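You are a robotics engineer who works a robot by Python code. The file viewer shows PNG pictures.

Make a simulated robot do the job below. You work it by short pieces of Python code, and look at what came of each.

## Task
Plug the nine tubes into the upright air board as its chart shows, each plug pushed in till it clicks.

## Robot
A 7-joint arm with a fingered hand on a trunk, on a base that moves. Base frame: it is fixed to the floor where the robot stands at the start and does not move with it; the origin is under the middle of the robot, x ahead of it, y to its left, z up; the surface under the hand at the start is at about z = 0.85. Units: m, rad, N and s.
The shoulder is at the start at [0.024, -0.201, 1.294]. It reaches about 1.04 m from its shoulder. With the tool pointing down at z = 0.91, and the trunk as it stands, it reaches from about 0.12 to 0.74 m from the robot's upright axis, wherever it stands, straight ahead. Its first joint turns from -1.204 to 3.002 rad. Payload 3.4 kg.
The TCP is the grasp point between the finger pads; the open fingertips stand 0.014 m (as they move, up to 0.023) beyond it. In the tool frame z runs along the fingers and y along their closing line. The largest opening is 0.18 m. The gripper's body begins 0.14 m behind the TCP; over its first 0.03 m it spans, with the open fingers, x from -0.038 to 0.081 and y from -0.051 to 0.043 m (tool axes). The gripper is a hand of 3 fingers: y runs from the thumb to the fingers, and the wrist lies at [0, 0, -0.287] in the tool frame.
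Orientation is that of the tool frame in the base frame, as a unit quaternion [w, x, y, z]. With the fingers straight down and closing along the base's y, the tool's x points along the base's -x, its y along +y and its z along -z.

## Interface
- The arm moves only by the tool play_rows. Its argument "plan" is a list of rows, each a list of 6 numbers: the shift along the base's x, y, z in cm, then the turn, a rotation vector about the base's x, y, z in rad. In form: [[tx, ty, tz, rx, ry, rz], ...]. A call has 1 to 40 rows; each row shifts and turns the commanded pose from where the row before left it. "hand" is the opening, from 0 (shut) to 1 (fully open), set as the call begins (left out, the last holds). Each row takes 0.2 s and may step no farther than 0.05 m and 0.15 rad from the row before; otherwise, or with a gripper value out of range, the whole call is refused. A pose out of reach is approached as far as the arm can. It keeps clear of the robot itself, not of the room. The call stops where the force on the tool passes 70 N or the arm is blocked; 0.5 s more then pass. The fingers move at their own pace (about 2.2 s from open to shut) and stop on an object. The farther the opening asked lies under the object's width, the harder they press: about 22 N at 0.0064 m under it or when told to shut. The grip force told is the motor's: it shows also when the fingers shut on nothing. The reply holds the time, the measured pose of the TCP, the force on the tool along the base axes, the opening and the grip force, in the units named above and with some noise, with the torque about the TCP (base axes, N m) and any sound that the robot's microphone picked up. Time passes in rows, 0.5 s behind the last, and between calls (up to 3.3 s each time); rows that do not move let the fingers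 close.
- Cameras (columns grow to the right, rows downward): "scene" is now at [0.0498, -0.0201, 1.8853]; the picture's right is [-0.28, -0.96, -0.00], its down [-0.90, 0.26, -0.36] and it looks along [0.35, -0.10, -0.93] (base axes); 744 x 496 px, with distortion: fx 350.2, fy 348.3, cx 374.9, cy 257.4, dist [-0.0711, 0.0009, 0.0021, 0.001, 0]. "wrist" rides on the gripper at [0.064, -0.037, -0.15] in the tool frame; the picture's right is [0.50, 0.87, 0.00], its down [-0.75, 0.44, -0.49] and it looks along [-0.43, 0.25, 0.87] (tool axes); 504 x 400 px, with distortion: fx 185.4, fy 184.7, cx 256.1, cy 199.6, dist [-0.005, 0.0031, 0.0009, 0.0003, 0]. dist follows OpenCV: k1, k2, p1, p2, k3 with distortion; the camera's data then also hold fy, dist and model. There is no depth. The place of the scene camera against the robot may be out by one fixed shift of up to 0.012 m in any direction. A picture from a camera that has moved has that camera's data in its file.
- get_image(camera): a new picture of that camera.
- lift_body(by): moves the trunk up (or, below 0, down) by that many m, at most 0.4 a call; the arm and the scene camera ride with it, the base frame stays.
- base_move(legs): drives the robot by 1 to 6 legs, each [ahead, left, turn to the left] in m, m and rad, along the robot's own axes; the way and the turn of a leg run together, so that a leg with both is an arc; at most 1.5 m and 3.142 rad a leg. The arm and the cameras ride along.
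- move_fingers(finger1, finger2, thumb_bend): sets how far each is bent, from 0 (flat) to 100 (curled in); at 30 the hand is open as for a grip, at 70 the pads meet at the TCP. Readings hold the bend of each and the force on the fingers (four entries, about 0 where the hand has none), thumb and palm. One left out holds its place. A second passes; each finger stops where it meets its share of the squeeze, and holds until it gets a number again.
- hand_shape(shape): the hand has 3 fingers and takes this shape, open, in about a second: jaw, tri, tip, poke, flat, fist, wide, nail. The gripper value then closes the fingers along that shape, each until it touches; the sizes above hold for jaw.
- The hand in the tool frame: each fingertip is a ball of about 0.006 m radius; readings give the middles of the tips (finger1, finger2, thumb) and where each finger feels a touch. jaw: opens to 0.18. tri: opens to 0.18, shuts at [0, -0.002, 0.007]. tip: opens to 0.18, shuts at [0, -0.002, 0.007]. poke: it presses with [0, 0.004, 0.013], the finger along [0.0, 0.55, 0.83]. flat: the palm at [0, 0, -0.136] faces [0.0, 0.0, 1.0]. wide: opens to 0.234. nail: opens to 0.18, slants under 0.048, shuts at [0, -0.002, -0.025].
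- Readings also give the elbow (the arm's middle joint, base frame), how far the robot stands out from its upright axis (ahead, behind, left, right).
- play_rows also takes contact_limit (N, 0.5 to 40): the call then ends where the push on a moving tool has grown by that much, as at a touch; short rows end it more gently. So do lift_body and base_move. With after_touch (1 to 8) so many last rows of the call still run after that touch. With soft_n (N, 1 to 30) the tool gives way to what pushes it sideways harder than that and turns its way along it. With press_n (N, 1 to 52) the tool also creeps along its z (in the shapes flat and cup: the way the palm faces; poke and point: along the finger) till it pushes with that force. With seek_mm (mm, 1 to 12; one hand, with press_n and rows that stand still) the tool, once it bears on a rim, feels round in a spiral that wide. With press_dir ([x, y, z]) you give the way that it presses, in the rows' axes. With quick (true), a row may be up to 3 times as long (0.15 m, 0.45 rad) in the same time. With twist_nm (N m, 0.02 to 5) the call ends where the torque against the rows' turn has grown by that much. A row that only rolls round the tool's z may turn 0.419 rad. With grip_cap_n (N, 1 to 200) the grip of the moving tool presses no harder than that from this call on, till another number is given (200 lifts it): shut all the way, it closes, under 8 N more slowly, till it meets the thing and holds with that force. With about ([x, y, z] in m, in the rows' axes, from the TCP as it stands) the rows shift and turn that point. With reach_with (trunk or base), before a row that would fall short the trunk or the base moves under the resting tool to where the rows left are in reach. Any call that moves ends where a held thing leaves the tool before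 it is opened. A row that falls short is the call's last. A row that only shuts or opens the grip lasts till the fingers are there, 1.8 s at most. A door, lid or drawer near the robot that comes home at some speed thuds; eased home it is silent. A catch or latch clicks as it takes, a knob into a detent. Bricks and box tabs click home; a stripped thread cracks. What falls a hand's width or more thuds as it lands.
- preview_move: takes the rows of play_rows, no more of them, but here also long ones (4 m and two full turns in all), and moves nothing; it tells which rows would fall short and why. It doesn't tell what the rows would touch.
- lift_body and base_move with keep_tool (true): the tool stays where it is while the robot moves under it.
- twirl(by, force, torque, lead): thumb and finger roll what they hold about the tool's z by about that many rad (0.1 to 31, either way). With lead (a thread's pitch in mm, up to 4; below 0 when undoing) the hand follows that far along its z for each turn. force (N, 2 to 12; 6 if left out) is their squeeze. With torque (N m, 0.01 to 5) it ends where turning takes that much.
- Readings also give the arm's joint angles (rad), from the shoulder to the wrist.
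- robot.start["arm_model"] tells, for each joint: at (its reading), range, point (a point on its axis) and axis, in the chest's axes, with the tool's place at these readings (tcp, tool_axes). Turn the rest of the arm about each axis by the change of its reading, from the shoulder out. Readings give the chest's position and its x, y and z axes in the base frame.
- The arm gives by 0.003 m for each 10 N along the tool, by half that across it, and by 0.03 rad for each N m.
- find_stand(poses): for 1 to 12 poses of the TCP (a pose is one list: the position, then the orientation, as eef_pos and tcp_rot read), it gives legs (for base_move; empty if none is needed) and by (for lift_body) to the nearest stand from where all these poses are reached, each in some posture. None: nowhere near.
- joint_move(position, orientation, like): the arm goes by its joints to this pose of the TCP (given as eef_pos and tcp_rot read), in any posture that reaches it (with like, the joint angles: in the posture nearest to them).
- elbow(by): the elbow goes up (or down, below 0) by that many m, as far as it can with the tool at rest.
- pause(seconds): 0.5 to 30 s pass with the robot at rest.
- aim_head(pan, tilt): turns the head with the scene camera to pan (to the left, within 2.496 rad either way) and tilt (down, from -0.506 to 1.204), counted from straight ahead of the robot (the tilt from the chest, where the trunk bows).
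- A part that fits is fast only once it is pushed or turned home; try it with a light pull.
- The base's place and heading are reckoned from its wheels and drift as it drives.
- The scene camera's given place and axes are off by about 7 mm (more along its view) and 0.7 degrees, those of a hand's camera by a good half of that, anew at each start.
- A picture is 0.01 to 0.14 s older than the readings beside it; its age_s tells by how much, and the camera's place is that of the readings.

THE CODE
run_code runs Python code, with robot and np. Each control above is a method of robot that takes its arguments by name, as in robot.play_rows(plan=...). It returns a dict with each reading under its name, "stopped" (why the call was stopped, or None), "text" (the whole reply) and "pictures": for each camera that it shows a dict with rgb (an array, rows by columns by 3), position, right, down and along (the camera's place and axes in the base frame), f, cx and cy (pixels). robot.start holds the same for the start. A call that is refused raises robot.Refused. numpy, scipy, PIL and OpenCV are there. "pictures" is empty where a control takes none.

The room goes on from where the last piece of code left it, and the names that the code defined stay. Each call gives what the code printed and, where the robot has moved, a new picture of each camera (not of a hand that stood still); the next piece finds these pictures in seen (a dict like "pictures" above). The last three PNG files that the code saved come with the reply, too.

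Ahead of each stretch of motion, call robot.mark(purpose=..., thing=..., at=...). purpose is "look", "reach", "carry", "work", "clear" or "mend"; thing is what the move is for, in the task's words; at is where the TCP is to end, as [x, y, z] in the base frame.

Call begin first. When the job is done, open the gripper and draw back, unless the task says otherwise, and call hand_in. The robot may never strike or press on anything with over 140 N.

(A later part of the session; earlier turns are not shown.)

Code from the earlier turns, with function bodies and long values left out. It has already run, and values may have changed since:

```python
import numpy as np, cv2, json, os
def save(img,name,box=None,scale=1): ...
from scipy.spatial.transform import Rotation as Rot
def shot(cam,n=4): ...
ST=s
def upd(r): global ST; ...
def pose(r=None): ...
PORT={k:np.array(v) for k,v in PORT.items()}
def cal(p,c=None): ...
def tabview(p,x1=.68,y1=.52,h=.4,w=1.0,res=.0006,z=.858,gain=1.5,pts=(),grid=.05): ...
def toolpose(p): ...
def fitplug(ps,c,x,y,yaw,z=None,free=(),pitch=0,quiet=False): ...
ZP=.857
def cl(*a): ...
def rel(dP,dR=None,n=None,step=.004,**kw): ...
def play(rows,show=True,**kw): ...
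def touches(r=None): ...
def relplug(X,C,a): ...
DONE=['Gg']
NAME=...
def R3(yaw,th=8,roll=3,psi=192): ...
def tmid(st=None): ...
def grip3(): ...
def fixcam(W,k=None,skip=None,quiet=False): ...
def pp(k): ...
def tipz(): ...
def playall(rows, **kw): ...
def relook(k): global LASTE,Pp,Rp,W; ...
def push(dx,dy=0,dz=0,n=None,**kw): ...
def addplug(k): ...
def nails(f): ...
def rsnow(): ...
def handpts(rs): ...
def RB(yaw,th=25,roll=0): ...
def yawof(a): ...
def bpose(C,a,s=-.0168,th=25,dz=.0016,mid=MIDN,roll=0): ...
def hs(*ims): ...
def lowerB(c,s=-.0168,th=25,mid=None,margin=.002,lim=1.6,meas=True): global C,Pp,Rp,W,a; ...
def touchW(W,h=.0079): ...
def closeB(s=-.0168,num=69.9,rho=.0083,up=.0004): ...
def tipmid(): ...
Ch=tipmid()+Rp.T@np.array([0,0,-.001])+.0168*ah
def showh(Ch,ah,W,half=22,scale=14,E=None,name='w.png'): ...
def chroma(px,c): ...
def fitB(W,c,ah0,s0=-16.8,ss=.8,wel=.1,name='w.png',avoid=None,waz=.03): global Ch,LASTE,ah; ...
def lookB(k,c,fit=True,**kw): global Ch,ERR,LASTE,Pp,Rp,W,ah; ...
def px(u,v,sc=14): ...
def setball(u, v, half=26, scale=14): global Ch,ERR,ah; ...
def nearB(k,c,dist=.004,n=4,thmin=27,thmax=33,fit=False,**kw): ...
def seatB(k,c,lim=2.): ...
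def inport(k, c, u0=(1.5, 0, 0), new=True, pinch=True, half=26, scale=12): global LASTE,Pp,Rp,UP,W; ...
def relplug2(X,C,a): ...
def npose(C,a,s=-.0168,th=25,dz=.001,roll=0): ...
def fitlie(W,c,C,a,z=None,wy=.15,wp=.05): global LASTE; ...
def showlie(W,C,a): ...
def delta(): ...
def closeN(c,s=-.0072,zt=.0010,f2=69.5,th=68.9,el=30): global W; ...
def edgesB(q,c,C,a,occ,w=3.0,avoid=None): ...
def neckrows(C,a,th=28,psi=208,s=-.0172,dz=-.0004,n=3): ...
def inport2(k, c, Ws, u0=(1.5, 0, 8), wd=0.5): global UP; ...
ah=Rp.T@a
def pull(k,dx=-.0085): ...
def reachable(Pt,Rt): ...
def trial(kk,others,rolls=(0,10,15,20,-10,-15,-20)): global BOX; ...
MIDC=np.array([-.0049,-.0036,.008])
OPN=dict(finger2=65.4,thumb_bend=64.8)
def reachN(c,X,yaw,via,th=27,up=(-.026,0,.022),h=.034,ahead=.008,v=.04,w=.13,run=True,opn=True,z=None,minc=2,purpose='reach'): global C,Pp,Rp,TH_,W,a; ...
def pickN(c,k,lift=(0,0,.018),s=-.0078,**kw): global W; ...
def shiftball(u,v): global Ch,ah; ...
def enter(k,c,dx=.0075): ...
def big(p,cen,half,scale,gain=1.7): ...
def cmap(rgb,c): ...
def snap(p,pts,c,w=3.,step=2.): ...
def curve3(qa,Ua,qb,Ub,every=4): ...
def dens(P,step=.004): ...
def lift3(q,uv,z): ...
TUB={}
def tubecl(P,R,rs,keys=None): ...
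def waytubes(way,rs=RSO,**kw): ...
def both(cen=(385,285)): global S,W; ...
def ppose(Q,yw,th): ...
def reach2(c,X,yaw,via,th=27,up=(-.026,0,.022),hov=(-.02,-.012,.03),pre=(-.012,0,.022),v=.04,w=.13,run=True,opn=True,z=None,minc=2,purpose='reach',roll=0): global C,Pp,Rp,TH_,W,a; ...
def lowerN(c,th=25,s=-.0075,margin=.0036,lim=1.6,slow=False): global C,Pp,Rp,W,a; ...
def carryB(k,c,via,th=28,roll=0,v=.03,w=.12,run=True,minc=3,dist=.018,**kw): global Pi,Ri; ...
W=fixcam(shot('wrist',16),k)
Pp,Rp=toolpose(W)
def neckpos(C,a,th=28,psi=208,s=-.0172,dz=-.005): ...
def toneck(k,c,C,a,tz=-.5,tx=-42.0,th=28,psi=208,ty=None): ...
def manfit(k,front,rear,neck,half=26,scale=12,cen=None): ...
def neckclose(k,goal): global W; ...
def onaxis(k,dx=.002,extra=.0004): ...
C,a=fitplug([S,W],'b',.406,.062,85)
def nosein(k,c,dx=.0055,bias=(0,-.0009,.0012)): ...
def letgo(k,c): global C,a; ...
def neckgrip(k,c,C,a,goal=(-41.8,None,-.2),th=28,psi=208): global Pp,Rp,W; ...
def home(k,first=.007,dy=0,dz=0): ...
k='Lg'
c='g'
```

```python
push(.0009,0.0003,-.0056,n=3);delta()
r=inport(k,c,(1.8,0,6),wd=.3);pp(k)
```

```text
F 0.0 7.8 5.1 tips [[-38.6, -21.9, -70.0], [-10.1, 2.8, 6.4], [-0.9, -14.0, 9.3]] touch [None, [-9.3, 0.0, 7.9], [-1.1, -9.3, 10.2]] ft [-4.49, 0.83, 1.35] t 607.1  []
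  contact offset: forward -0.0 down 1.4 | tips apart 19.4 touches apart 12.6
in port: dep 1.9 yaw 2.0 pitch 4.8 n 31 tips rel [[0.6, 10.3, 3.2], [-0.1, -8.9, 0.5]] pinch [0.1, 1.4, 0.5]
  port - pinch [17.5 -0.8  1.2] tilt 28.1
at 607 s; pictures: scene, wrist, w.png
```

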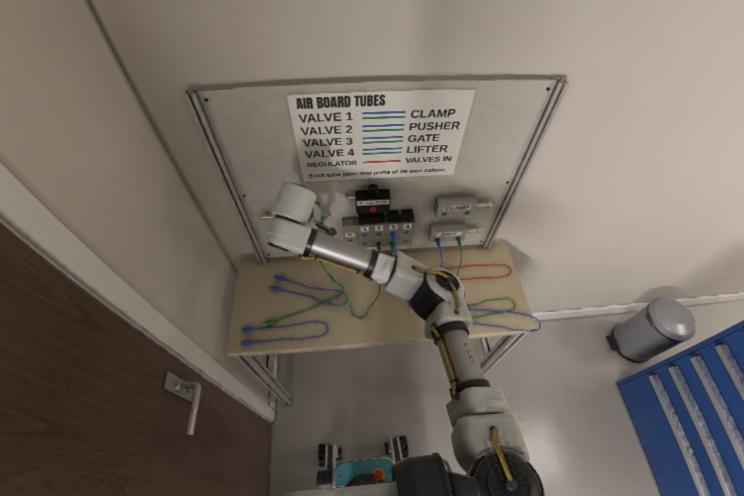

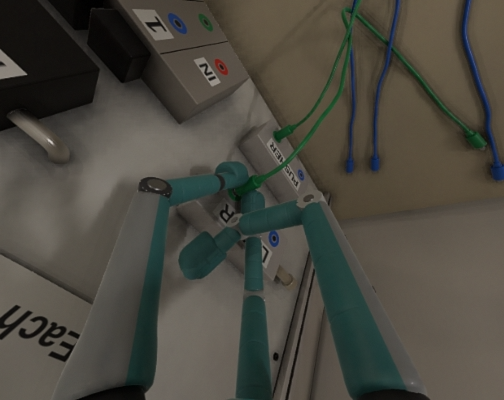

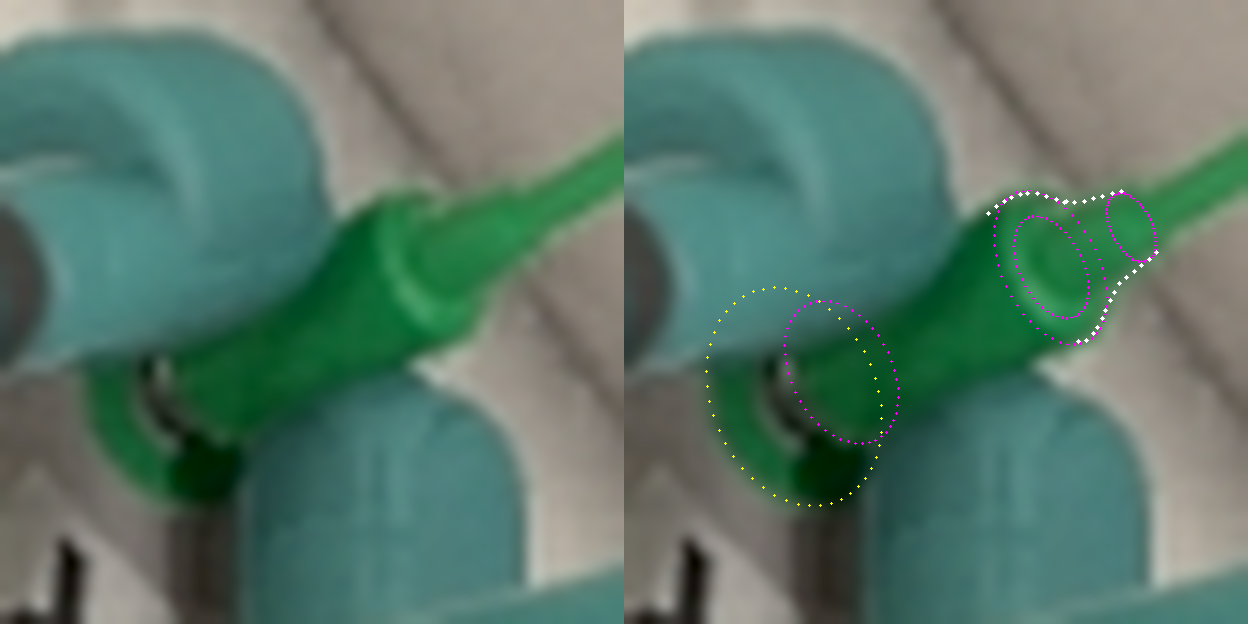

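```python
letgo(k,c)
```

```text
F 0.1 0.2 0.0 tips [[-38.6, -21.9, -70.0], [-13.8, 7.3, 8.7], [0.3, -15.7, 7.8]] touch [None, None, None] ft [-0.4, 0.44, 0.53] t 608.4  []
in port: dep 2.5 yaw 1.1 pitch 6.3 n 39 tips rel [[3.3, 13.0, 0.6], [-0.5, -13.7, 0.8]] 
tool-port [-26.5   0.4   2.2] neck [-41.7  -0.6   0.9]
at 608 s; pictures: scene, wrist, w.png
```

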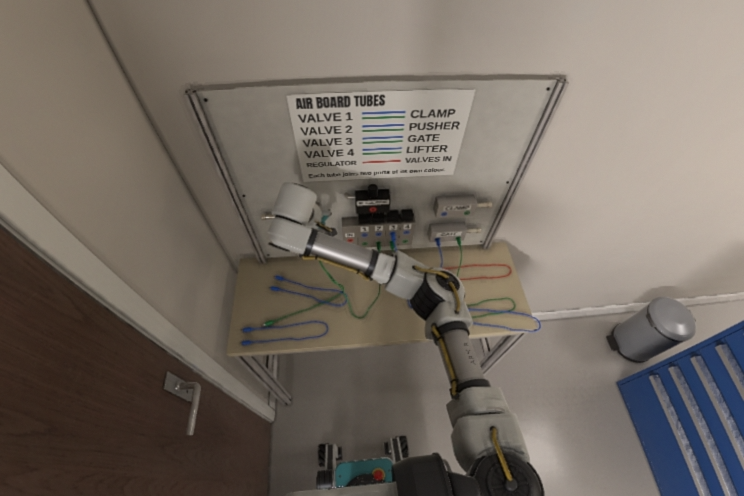

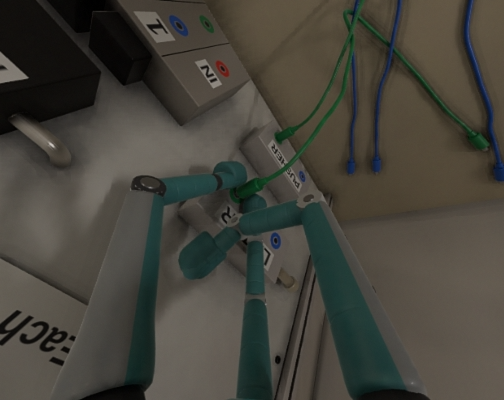

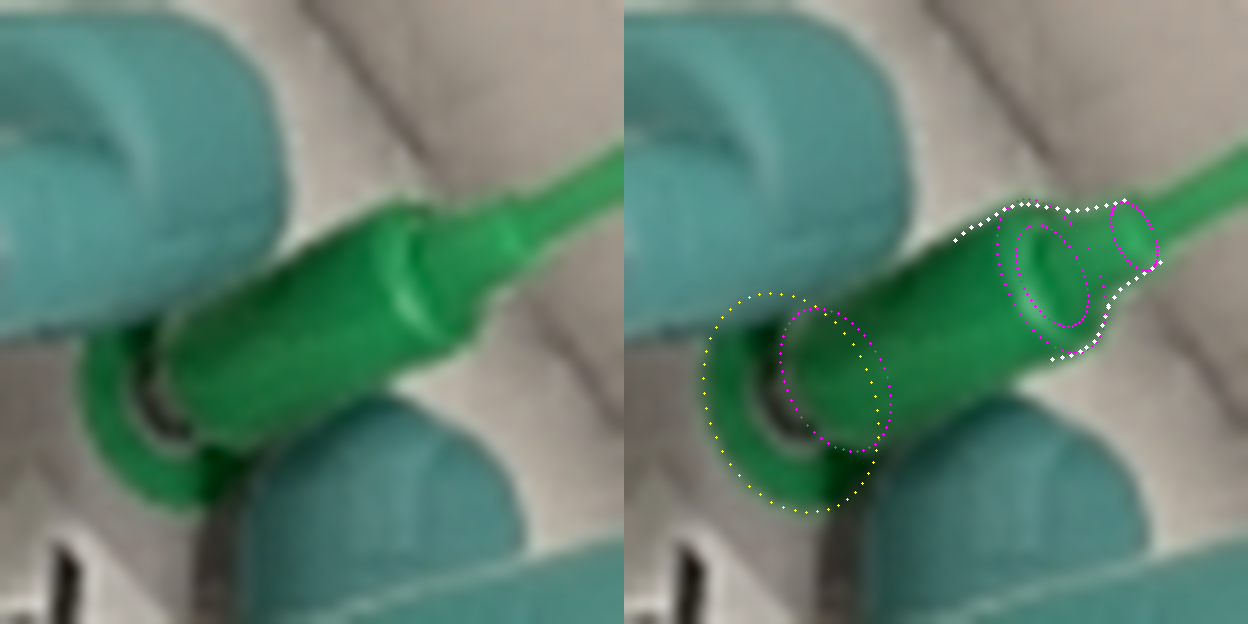

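```python
def neckgrip(k,c,C,a,goal=(-41.8,None,None),th=28,psi=208):
    global W,Pp,Rp
    n0=neckpos(C,a,th=th,psi=psi,dz=0);g=np.array([goal[0],n0[1] if goal[1] is None else goal[1],np.clip(n0[2]-1.6,-1.2,.3) if goal[2] is None else goal[2]])
    rows=neckrows(C+[(g[0]-.3-n0[0])/1e3,(g[1]-n0[1])/1e3,0],a,th=th,psi=psi,s=-.0172,dz=(g[2]-n0[2])/1e3)
    play(rows+[[0]*6],show=False);grip3()
    W=fixcam(shot('wrist',6),k,quiet=True);Pp,Rp=toolpose(W);print('tool-port',((Pp-PORT[k])*1e3).round(1),'goal',g.round(1))
    dP=g/1e3-(Pp-PORT[k])
    if abs(dP[0])>.0012 or abs(dP[1])>.0013 or abs(dP[2])>.0009: print('  shift',(dP*1e3).round(1));play(rel(dP*.8,n=1),show=False)
    upd(robot.move_fingers(finger2=70.1,thumb_bend=70.1));grip3();relook(k);print('tool-port',((Pp-PORT[k])*1e3).round(1))
    t=touches();F=ST['finger forces']
    return t[1] is not None and t[2] is not None and min(F[1],F[4])>4.5 and 6.3<(t[1][2]+t[2][2])*500<9.4
ok=neckgrip(k,c,C,a);print(ok)
if ok: v=onaxis(k)
```

```text
move [-15.6  -1.   -2.9] [-0.5  0.2  3. ]
    tips [[-3.6, 13.0, 0.9], [-7.0, -13.8, 1.1]]
    tips [[-10.2, 13.0, 0.2], [-13.0, -13.9, 0.5]]
    tips [[-12.9, 13.0, -0.7], [-15.3, -13.9, -0.4]]
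  F 0.1 0.1 0.1 tips [[-38.6, -21.9, -70.0], [-13.8, 7.3, 8.7], [0.3, -15.7, 7.8]] touch [None, None, None] ft [0.5, 0.8, 0.5] t 609.4  []
tool-port [-42.5   0.3  -1.9] goal [-41.8  -0.6  -0.7]
  shift [ 0.7 -0.9  1.2]
  F 0.0 7.3 7.4 tips [[-38.6, -21.9, -70.0], [-7.4, 4.1, 8.2], [-0.5, -7.6, 7.2]] touch [None, [-5.4, 1.4, 8.4], [-1.5, -4.3, 7.6]] ft [0.64, 0.14, 0.35] t 611.0  []
  port - pinch [33.6  0.5  5.6] tilt 27.7
tool-port [-40.7  -0.9  -0.3]
True
  F 0.1 9.1 8.5 tips [[-38.6, -21.9, -70.0], [-5.2, 6.2, 7.3], [0.2, -7.0, 7.7]] touch [None, [-5.2, 2.5, 8.1], [-2.5, -4.8, 7.0]] ft [-2.15, -0.24, -0.63] t 612.1  []
  port - pinch [33.3 -0.4 -0.6] tilt 27.5
tool-port [-40.3  -0.4   5.4]
at 612 s; pictures: scene, wrist, w.png
```

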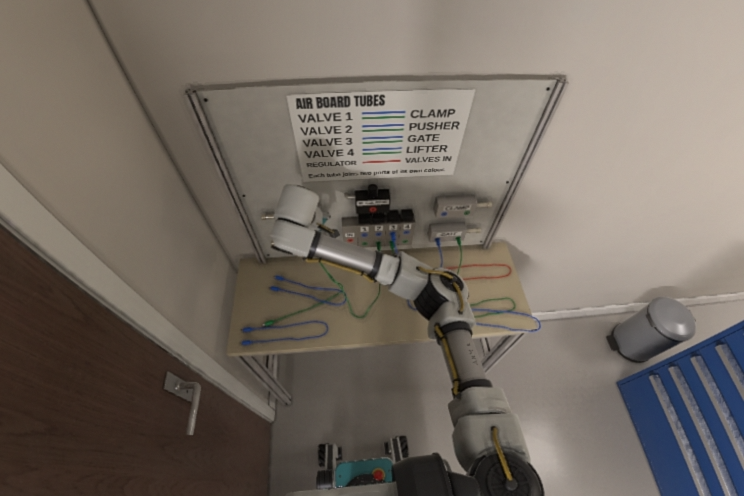

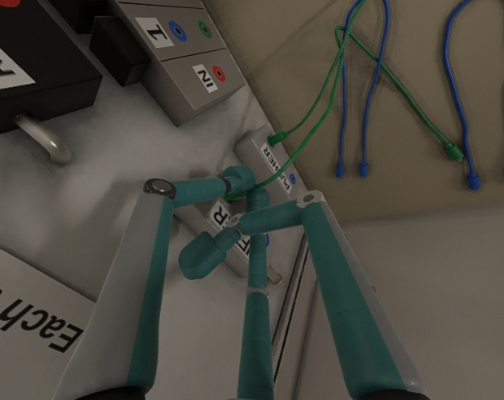

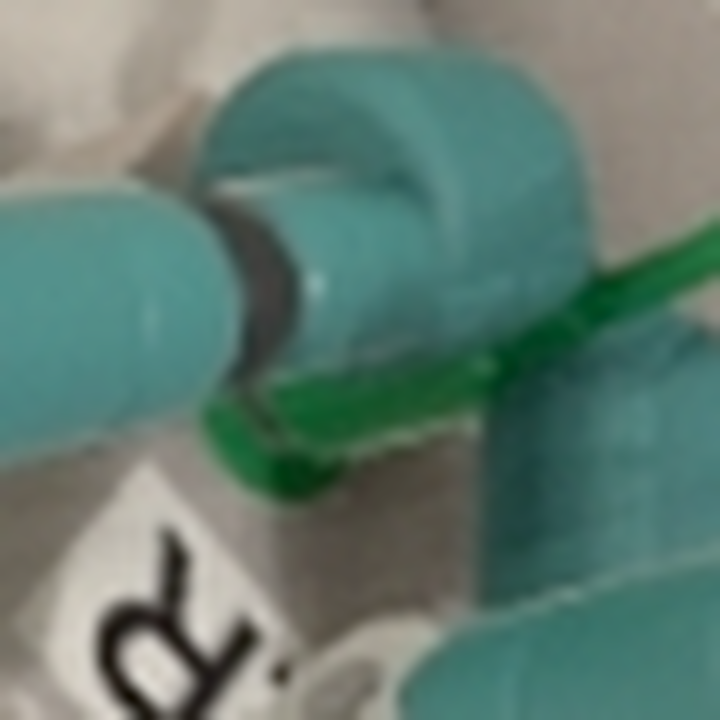

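```python
h=home(k,.007,.0004,0)
```

```text
['heard: snap']
  F 0.0 6.1 7.8 tips [[-38.6, -21.9, -70.0], [-6.3, 0.2, 5.9], [0.1, -10.2, 10.7]] touch [None, [-8.0, -2.7, 10.9], [-4.2, -11.0, 12.6]] ft [-10.24, -0.83, -0.53] t 613.7  ['heard: snap']
  port - pinch [24.1  1.9  1.7] tilt 27.3
tool-port [-37.1   1.3   4.8] True
at 614 s; pictures: scene, wrist, w.png
```

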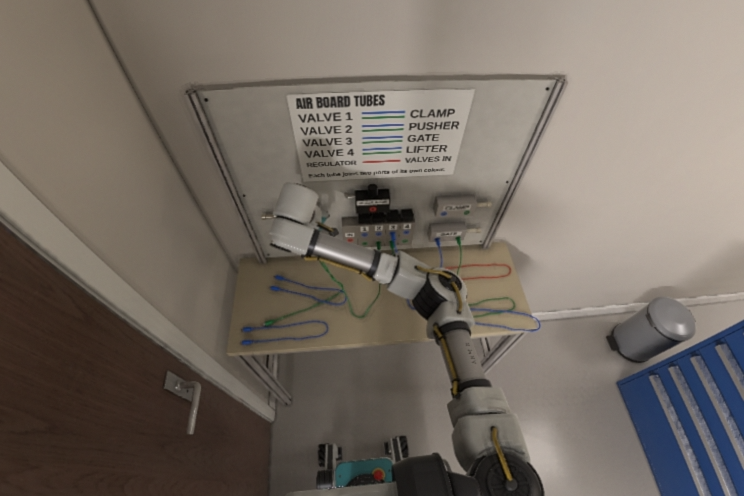

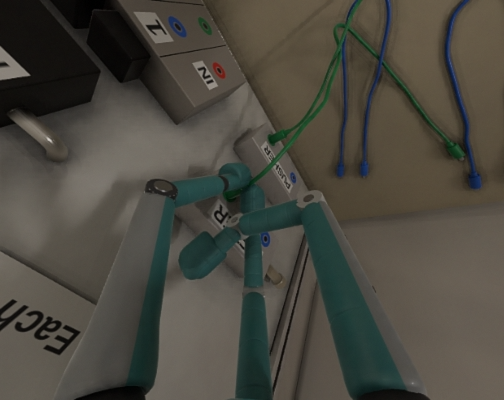

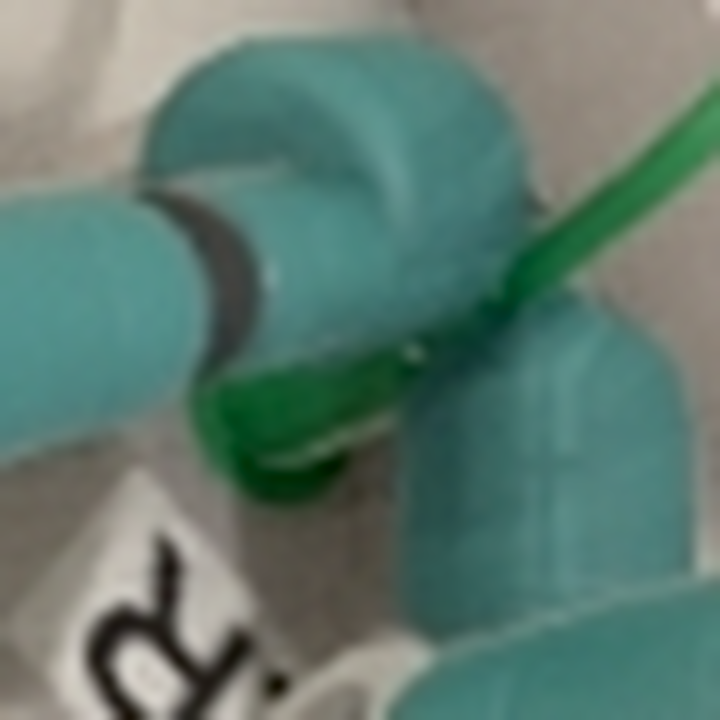

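```python
def pull(k,dx=-.0095,dy=0,dz=0):
    robot.mark(purpose='work',thing='light pull on the plug in '+NAME[k],at=(pose()[0]+[-.004,0,0]).round(3).tolist())
    push(dx,dy,dz,n=3);print(ST['ft_force']);relook(k);print(((Pp-PORT[k])*1e3).round(1))
pull(k,-.009,-.001,-.0015)
S=shot('scene',8)
for c_,x,y,yw in (('b',.555,.372,75),('b',.513,.380,75),('g',.385,.395,110),('b',.367,.46,90),('b',.323,.458,90)): fitplug([S],c_,x,y,yw);fitplug([W],c_,x,y,yw)
save(hs(tabview(cal(S),x1=.62,y1=.52,h=.34,w=.46,res=.0005,gain=1.6,grid=.02),big(W,(410,100),(94,100),3.4)),'t.png')
```

```text
F 0.0 0.1 0.2 tips [[-38.6, -21.9, -70.0], [-4.8, 6.6, 8.1], [0.6, -6.0, 7.1]] touch [None, None, None] ft [1.55, 0.22, -0.28] t 615.5 stopped in row 5: the held thing left the tool; the commanded pose is now the measured one []
[-1.3, -0.1, -0.9]
[-41.3  -1.2   4.6]
plug {'x': 551.7, 'y': 367.1, 'yaw': 67.8} rms 0.057 132
plug {'x': 552.8, 'y': 368.2, 'yaw': 68.2} rms 0.063 230
plug {'x': 510.5, 'y': 380.0, 'yaw': 74.1} rms 0.055 135
plug {'x': 511.2, 'y': 380.7, 'yaw': 73.9} rms 0.059 252
plug {'x': 387.5, 'y': 387.9, 'yaw': 102.9} rms 0.142 150
plug {'x': 384.9, 'y': 391.7, 'yaw': 110.1} rms 0.202 411
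plug {'x': 367.0, 'y': 458.6, 'yaw': 92.0} rms 0.063 147
plug {'x': 366.8, 'y': 460.3, 'yaw': 92.3} rms 0.057 371
plug {'x': 323.1, 'y': 457.0, 'yaw': 92.1} rms 0.069 151
Traceback (most recent call last):
  File "code383", line 6, in <module>
    for c_,x,y,yw in (('b',.555,.372,75),('b',.513,.380,75),('g',.385,.395,110),('b',.367,.46,90),('b',.323,.458,90)): fitplug([S],c_,x,y,yw);fitplug([W],c_,x,y,yw)
                                                                                                                                              ~~~~~~~^^^^^^^^^^^^^^^
  File "code15", line 50, in fitplug
    C,a,_=un(u);D=[plugdata(p,c,C,a,pad=pad) for p in ps]
                   ~~~~~~~~^^^^^^^^^^^^^^^^^
  File "code40", line 17, in plugdata
    yy,xx=np.mgrid[y0:y1+1,x0:x1+1];px=np.c_[xx.ravel(),yy.ravel()].astype(float)
          ~~~~~~~~^^^^^^^^^^^^^^^^^
ValueError: negative dimensions are not allowed
at 615 s; pictures: scene, wrist, w.png
```

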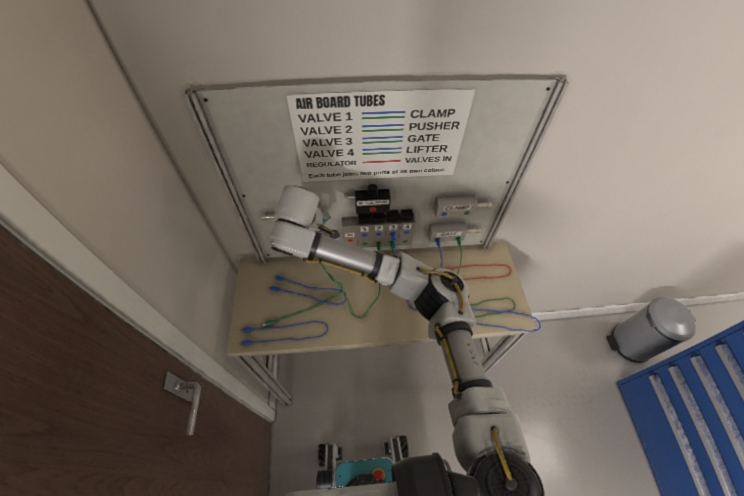

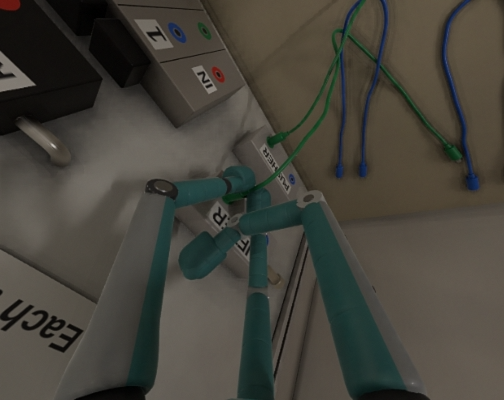

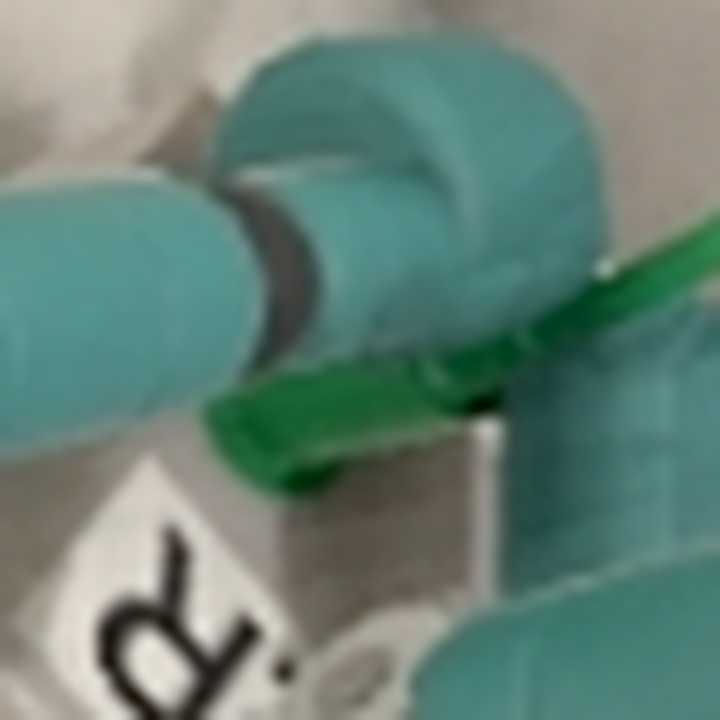

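```python
DONE.append(k);addplug(k);W=fixcam(shot('wrist',8),quiet=True)
save(hs(tabview(cal(W),x1=.58,y1=.50,h=.27,w=.42,res=.0004,gain=1.8,grid=.02),big(W,(410,100),(94,100),3.4)),'t.png')
```

```text
origin 316 0 scale 3.4
at 615 s; pictures: t.png
```

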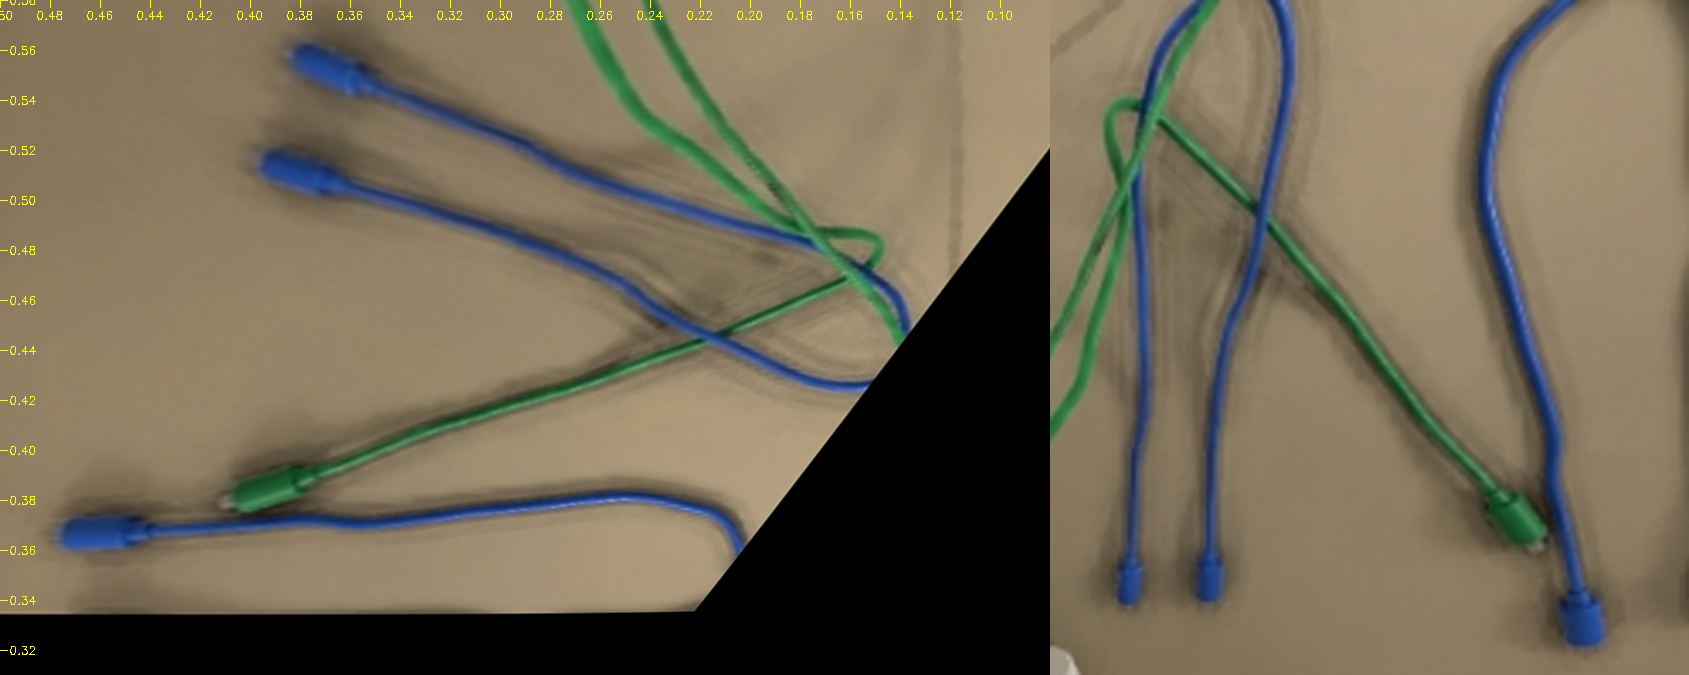

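```python
TUB['LGl']=dens([(.556,.219,1.105),(.525,.217,1.095),(.495,.212,1.06),(.485,.205,1.0),(.485,.19,.94),(.485,.17,.89)])
k='4g';c='g'
reach2(c,(.3842,.392),106,[((.46,.275,1.11),.2),((.405,.345,.99),.75)],th=29,hov=(-.022,-.012,.028),pre=(-.008,0,.03),v=.045,up=(-.02,.004,.018))
```

```text
way: 18 rows, least clearance L 32.5 #21 at row 0 | every row is in reach
  tubes {'LGl': (12.4, 21, 0)}
  at hover tLg 15.8 #75 at pick tLg 26.3 #75 {'LGl': (17.7, 75)}
  F 0.1 0.0 0.1 tips [[-38.6, -21.9, -70.0], [-14.5, 9.4, 8.3], [0.6, -19.5, 6.8]] touch [None, None, None] ft [-0.48, -0.12, -0.21] t 616.3  []
  F 0.0 0.0 0.1 tips [[-38.6, -21.9, -70.0], [-14.5, 9.4, 8.3], [0.6, -19.5, 6.8]] touch [None, None, None] ft [-0.5, -0.5, -0.2] t 620.9  []
[1.136, 0.042, -1.299, 1.323, 1.382, -1.281, -2.73]
lying [387.6 391.5 108.7] n 65 rms 0.35
at 621 s; pictures: scene, wrist, w.png
```

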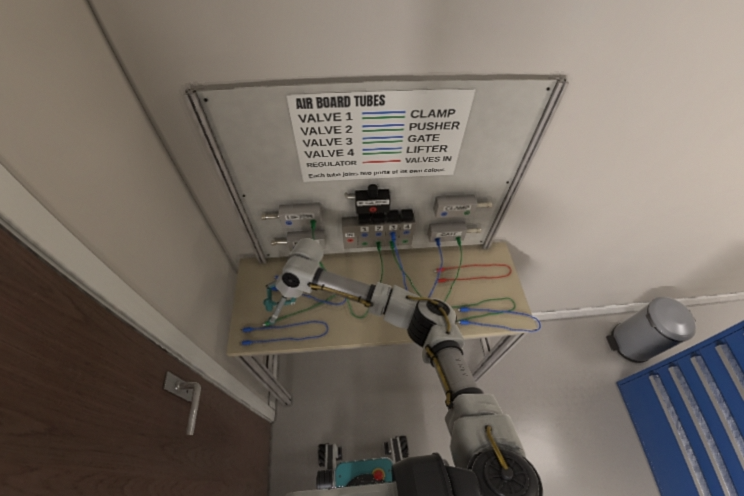

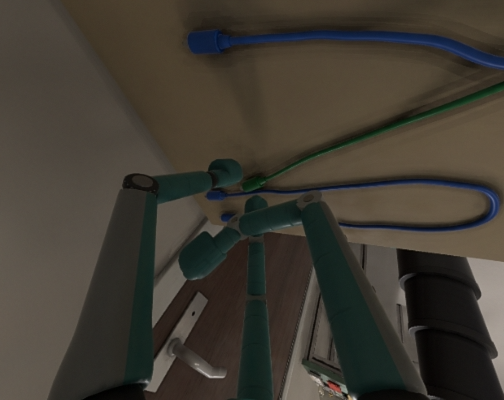

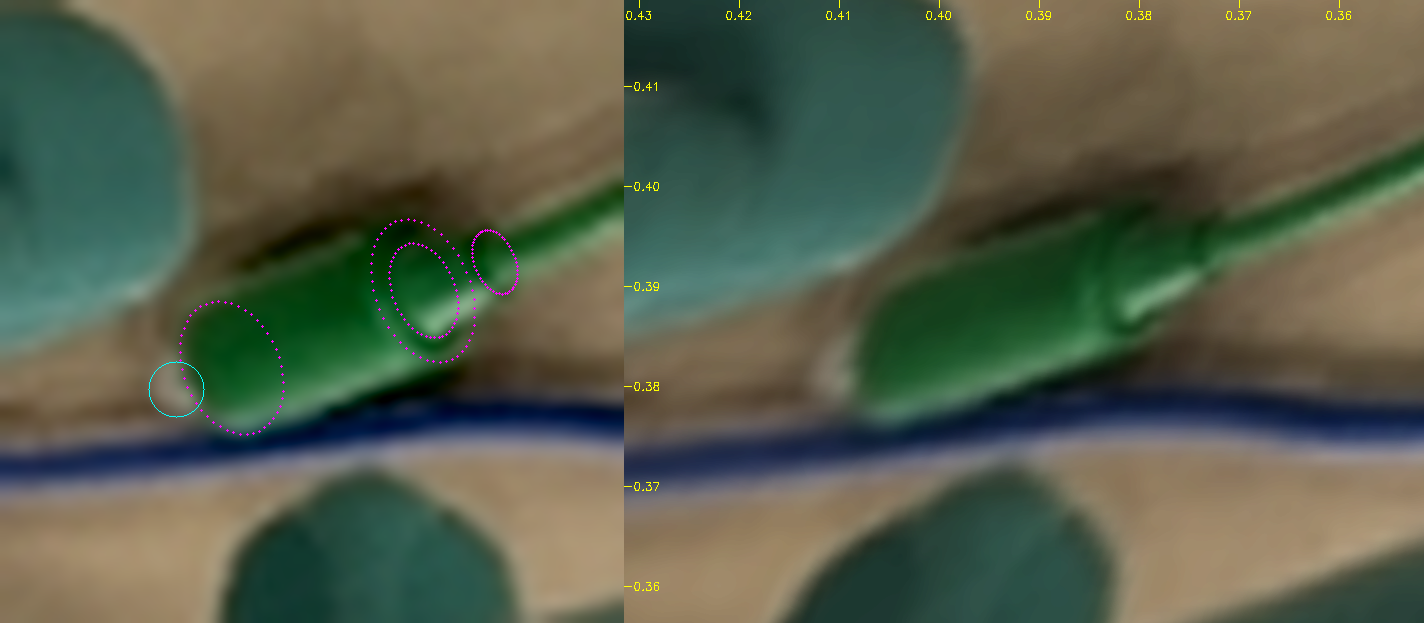

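```python
l=np.cross([0,0,1],a);C0,a0=C.copy(),a.copy()
robot.mark(purpose='reach',thing='green tube plug',at=npose(C,a,s=-.007,th=TH_)[0].round(3).tolist())
Pt,Rt=npose(C-.0035*l,a,s=-.026,th=TH_,dz=.0035);dP=Pt-Pp;dR=Rot.from_matrix(Rt@Rp.T).as_rotvec();print((dP*1e3).round(1))
play(rel(dP*[.5,.5,.2],dR*.5,n=1)+rel(dP*[.4,.4,.45],dR*.5,n=1)+rel(dP*[.1,.1,.35],n=1),show=False,grip_cap_n=40);play(rel([0,0,-.0096],n=12),contact_limit=1.6,show=False)
grip3();tipz()
W=touchW(shot('wrist',6),.0076);Pp,Rp=toolpose(W);C,a=fitlie(W,c,C,a);f=np.array(ST['fingertips'])
print('  tips rel plug',relplug(Pp+f[1:]@Rp.T,C,a).tolist(),'closed mid',relplug(Pp+Rp@MIDC,C,a).tolist());showlie(W,C,a)
```

```text
[ -3.8  -7.3 -23.8]
  F 0.0 0.0 0.6 tips [[-38.6, -21.9, -70.0], [-15.8, 7.9, 7.2], [0.6, -19.5, 6.8]] touch [None, None, [4.5, -20.8, 13.9]] ft [-0.2, 0.1, 0.6] t 624.4 stopped in row 9: the force on the tool changed by as much as was asked; the commanded pose now lies on the row's line, as far along as the tool got []
  tip heights (eef) [93.5  9.6  8.8]
  touch z corr 1.5
lying [387.  392.4 107.6] n 47 rms 0.27
  tips rel plug [[-23.7, 10.9, 1.7], [-25.2, -21.0, 0.9]] closed mid [-27.0, -4.4, -1.2]
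at 624 s; pictures: scene, wrist, w.png
```

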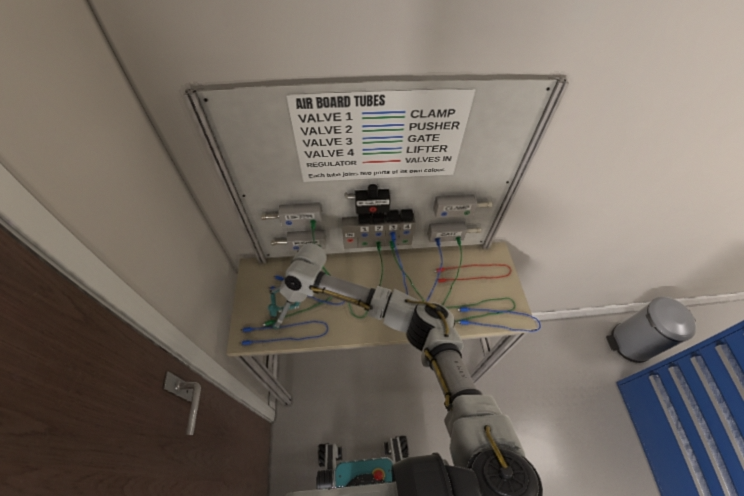

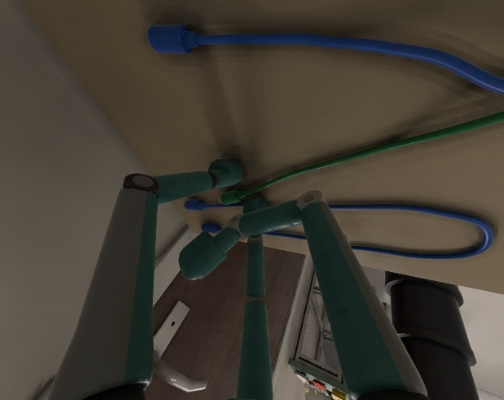

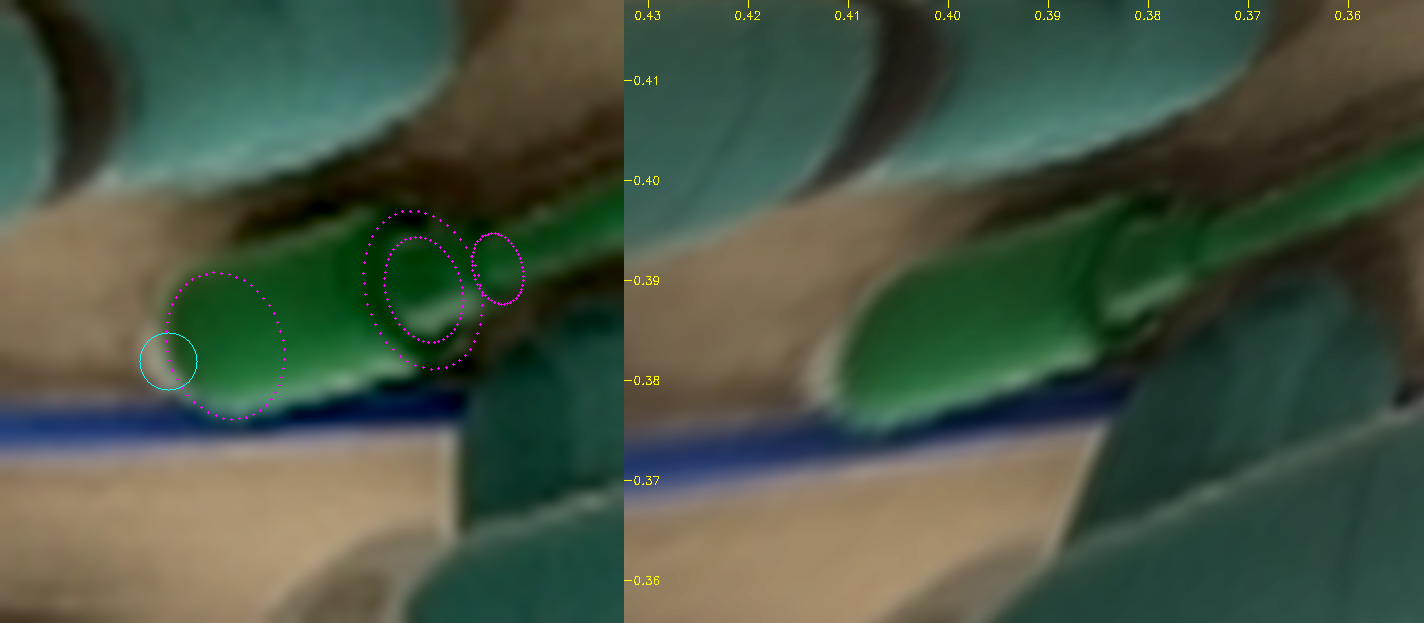

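```python
l=np.cross([0,0,1],a)
play(rel(.003*l+.003*a+[0,0,.0002],n=1)+rel(.0012*l+.008*a,n=2)+rel(.0002*l+.008*a,n=2),show=False,contact_limit=3.);grip3();z=tipz()
W=touchW(shot('wrist',6),.0079);Pp,Rp=toolpose(W);C,a=fitlie(W,c,C,a);f=np.array(ST['fingertips'])
print('  tips rel plug',relplug(Pp+f[1:]@Rp.T,C,a).tolist(),'closed mid',relplug(Pp+Rp@MIDC,C,a).tolist());showlie(W,C,a)
```

```text
F 0.0 0.1 0.0 tips [[-38.6, -21.9, -70.0], [-15.9, 8.3, 8.0], [0.6, -19.5, 6.8]] touch [None, None, None] ft [0.7, -0.3, 0.0] t 625.8  []
  tip heights (eef) [93.   8.4  8.3]
  touch z corr 0.6
lying [388.3 392.2 105.3] n 59 rms 0.56
  tips rel plug [[-5.9, 17.0, 1.3], [-6.4, -15.4, 1.2]] closed mid [-8.8, 1.2, -0.9]
at 626 s; pictures: scene, wrist, w.png
```

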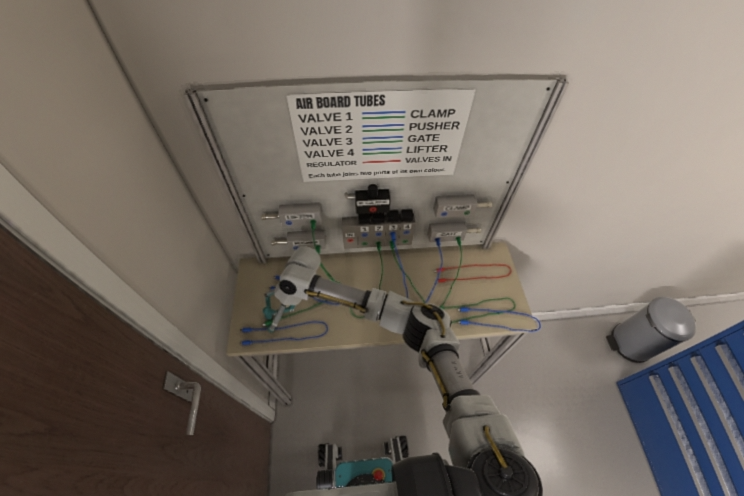

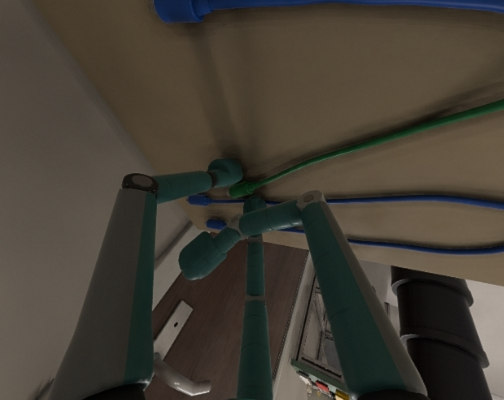

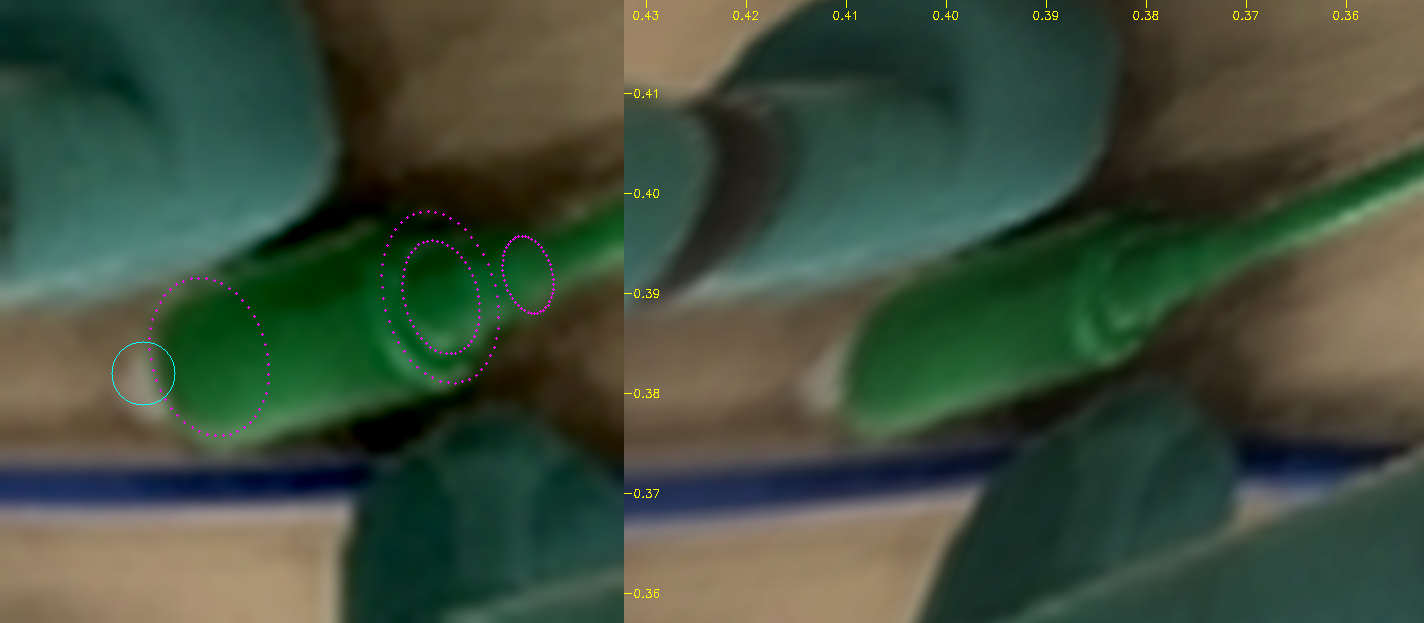

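```python
def liftN(c,k,lift):
    global W
    F=ST['finger forces']
    if min(F[1],F[4])<3.5: print('WEAK pinch');return
    robot.mark(purpose='carry',thing='plug to port '+NAME[k],at=(PORT[k]-[.04,0,0]).round(3).tolist())
    lift=np.array(lift);playall(rel(lift*[.1,.1,.25],n=1)+rel(lift*[.9,.9,.75],n=2));grip3()
    if tmid() is not None: W=shot('wrist',6);fitB(W,c,ah,s0=-7,ss=.35,wel=.08);delta()
C=C+.0008*np.cross([0,0,1],a)
closeN(c,s=-.0078,el=TH_,zt=.0005);liftN(c,k,(0,-.003,.018))
```

```text
shift [0.1 1.1 1.4]
  F 0.0 11.4 7.8 tips [[-38.6, -21.9, -70.0], [-9.1, 6.3, 7.9], [-0.2, -10.9, 7.1]] touch [None, [-7.9, 6.5, 9.9], [-0.6, -6.4, 8.1]] ft [-0.28, 0.38, 2.03] t 627.8  []
  tip heights (eef) [94.5  7.5  8.1]
[100.0, 68.0, 67.0]
inhand az 207.7 el 32.1 pinch at [-7.8  2.1  0.3] ball [-23.8 -12.6  23.9] n 30 rms 0.34
  contact offset: forward -0.4 down 2.0 | tips apart 19.4 touches apart 14.9
  F 0.0 8.0 7.3 tips [[-38.6, -21.9, -70.0], [-3.8, 9.2, 7.1], [-0.2, -10.9, 7.1]] touch [None, [-3.5, 5.2, 7.5], [0.3, -7.2, 7.7]] ft [0.2, 0.6, -0.7] t 628.9  []
inhand az 185.9 el 34.5 pinch at [-5.9  0.5  0.4] ball [-22.5  -3.7  22.5] n 35 rms 0.46
  contact offset: forward -0.0 down 0.6 | tips apart 20.4 touches apart 13.0
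at 629 s; pictures: scene, wrist, w.png
```

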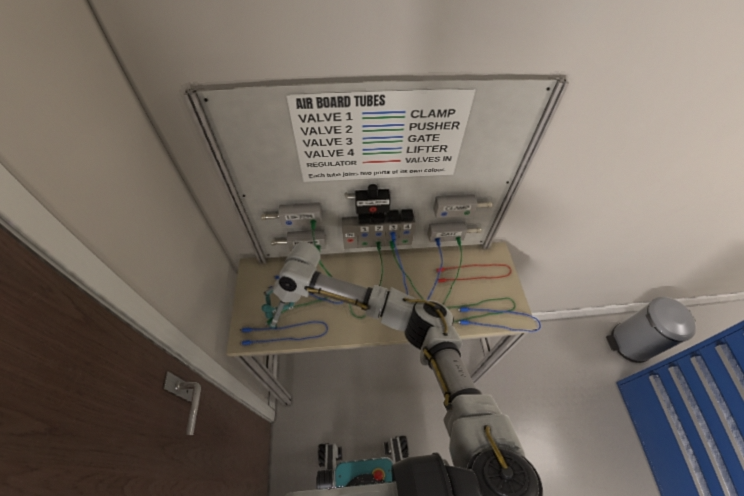

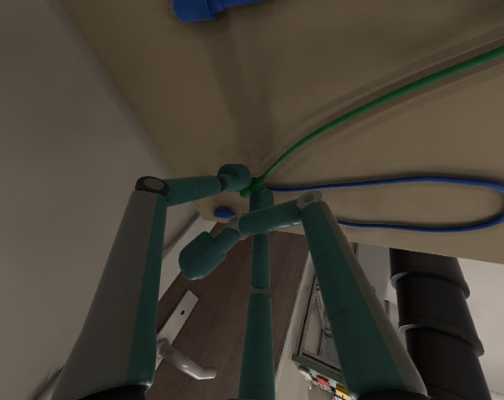

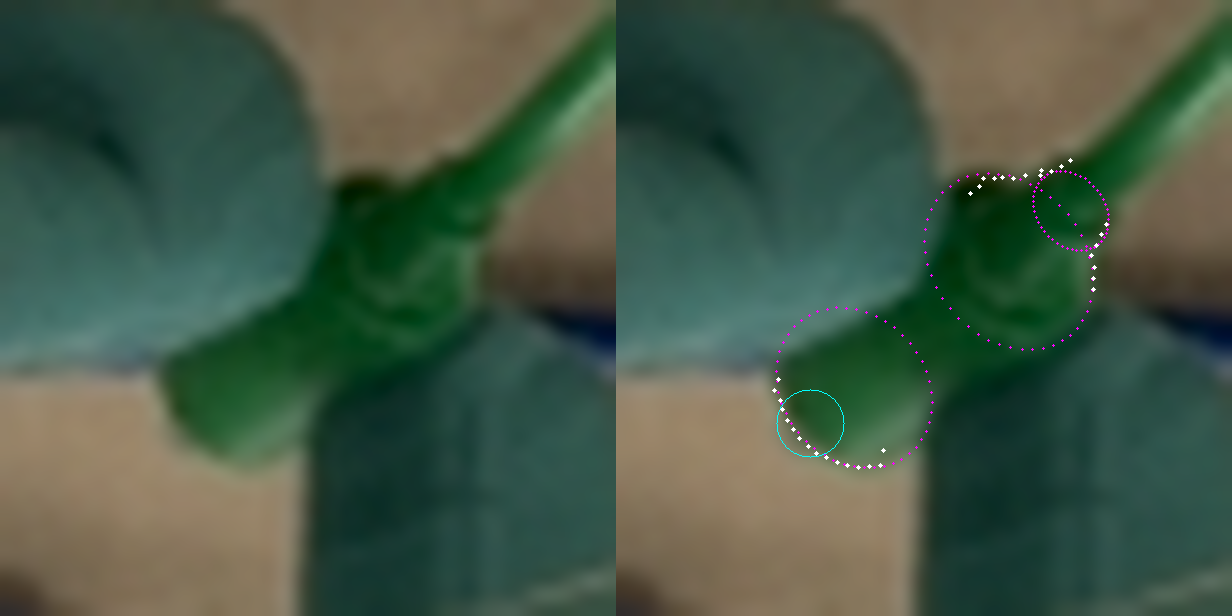

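```python
robot.mark(purpose='mend',thing='green tube plug swung in the pinch',at=[.40,.375,.865])
Pp,Rp=toolpose(W);aw=Rp@ah;print(yawof(aw),np.rad2deg(np.arcsin(aw[2])),Pp+Rp@Ch)
Rt=R3(100,31,0,186);Cn=np.array([.401,.387,ZP+.004]);Pt=Cn-Rt@Ch;print(cl(Pt,Rt,rsnow()),(Rt@ah).round(2))
dP=Pt-Pp;dR=Rot.from_matrix(Rt@Rp.T).as_rotvec()
playall(rel(dP*[.4,.4,.05],dR*.35,n=2)+rel(dP*[.45,.45,.35],dR*.45,n=2)+rel(dP*[.15,.15,.6],dR*.2,n=1))
playall(rel([0,0,-.008],n=10),contact_limit=1.6);grip3();tipz()
upd(robot.move_fingers(**OPN));grip3()
W=touchW(shot('wrist',6),.0079);Pp,Rp=toolpose(W);C,a=fitplug([W],c,.401,.387,102,quiet=True);C,a=fitlie(W,c,C,a,wy=.03);f=np.array(ST['fingertips'])
print('  tips rel plug',relplug(Pp+f[1:]@Rp.T,C,a).tolist(),'closed mid',relplug(Pp+Rp@MIDC,C,a).tolist());showlie(W,C,a)
```

```text
126.16336629380727 -7.174917537748638 [0.3869 0.383  0.8724]
tLg 23.9 #75 [-0.18  0.98 -0.06]
  F 0.1 8.1 7.7 tips [[-38.6, -21.9, -70.0], [-3.2, 8.4, 7.4], [-0.2, -10.9, 7.1]] touch [None, [-1.8, 5.1, 7.0], [-0.1, -7.6, 7.1]] ft [0.1, 0.2, 1.1] t 632.9 stopped in row 9: the force on the tool changed by as much as was asked; the commanded pose now lies on the row's line, as far along as the tool got []
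  tip heights (eef) [93.3  7.1  6.9]
  F 0.1 0.1 0.1 tips [[-38.6, -21.9, -70.0], [-14.5, 9.5, 6.6], [0.0, -19.8, 7.1]] touch [None, None, None] ft [0.04, 0.26, 0.2] t 633.9  []
  touch z corr 1.1
lying [402.3 387.8 105.6] n 58 rms 0.77
  tips rel plug [[2.9, 12.8, 7.4], [-9.6, -16.7, 1.2]] closed mid [-4.8, -0.5, 2.0]
at 634 s; pictures: scene, wrist, w.png
```

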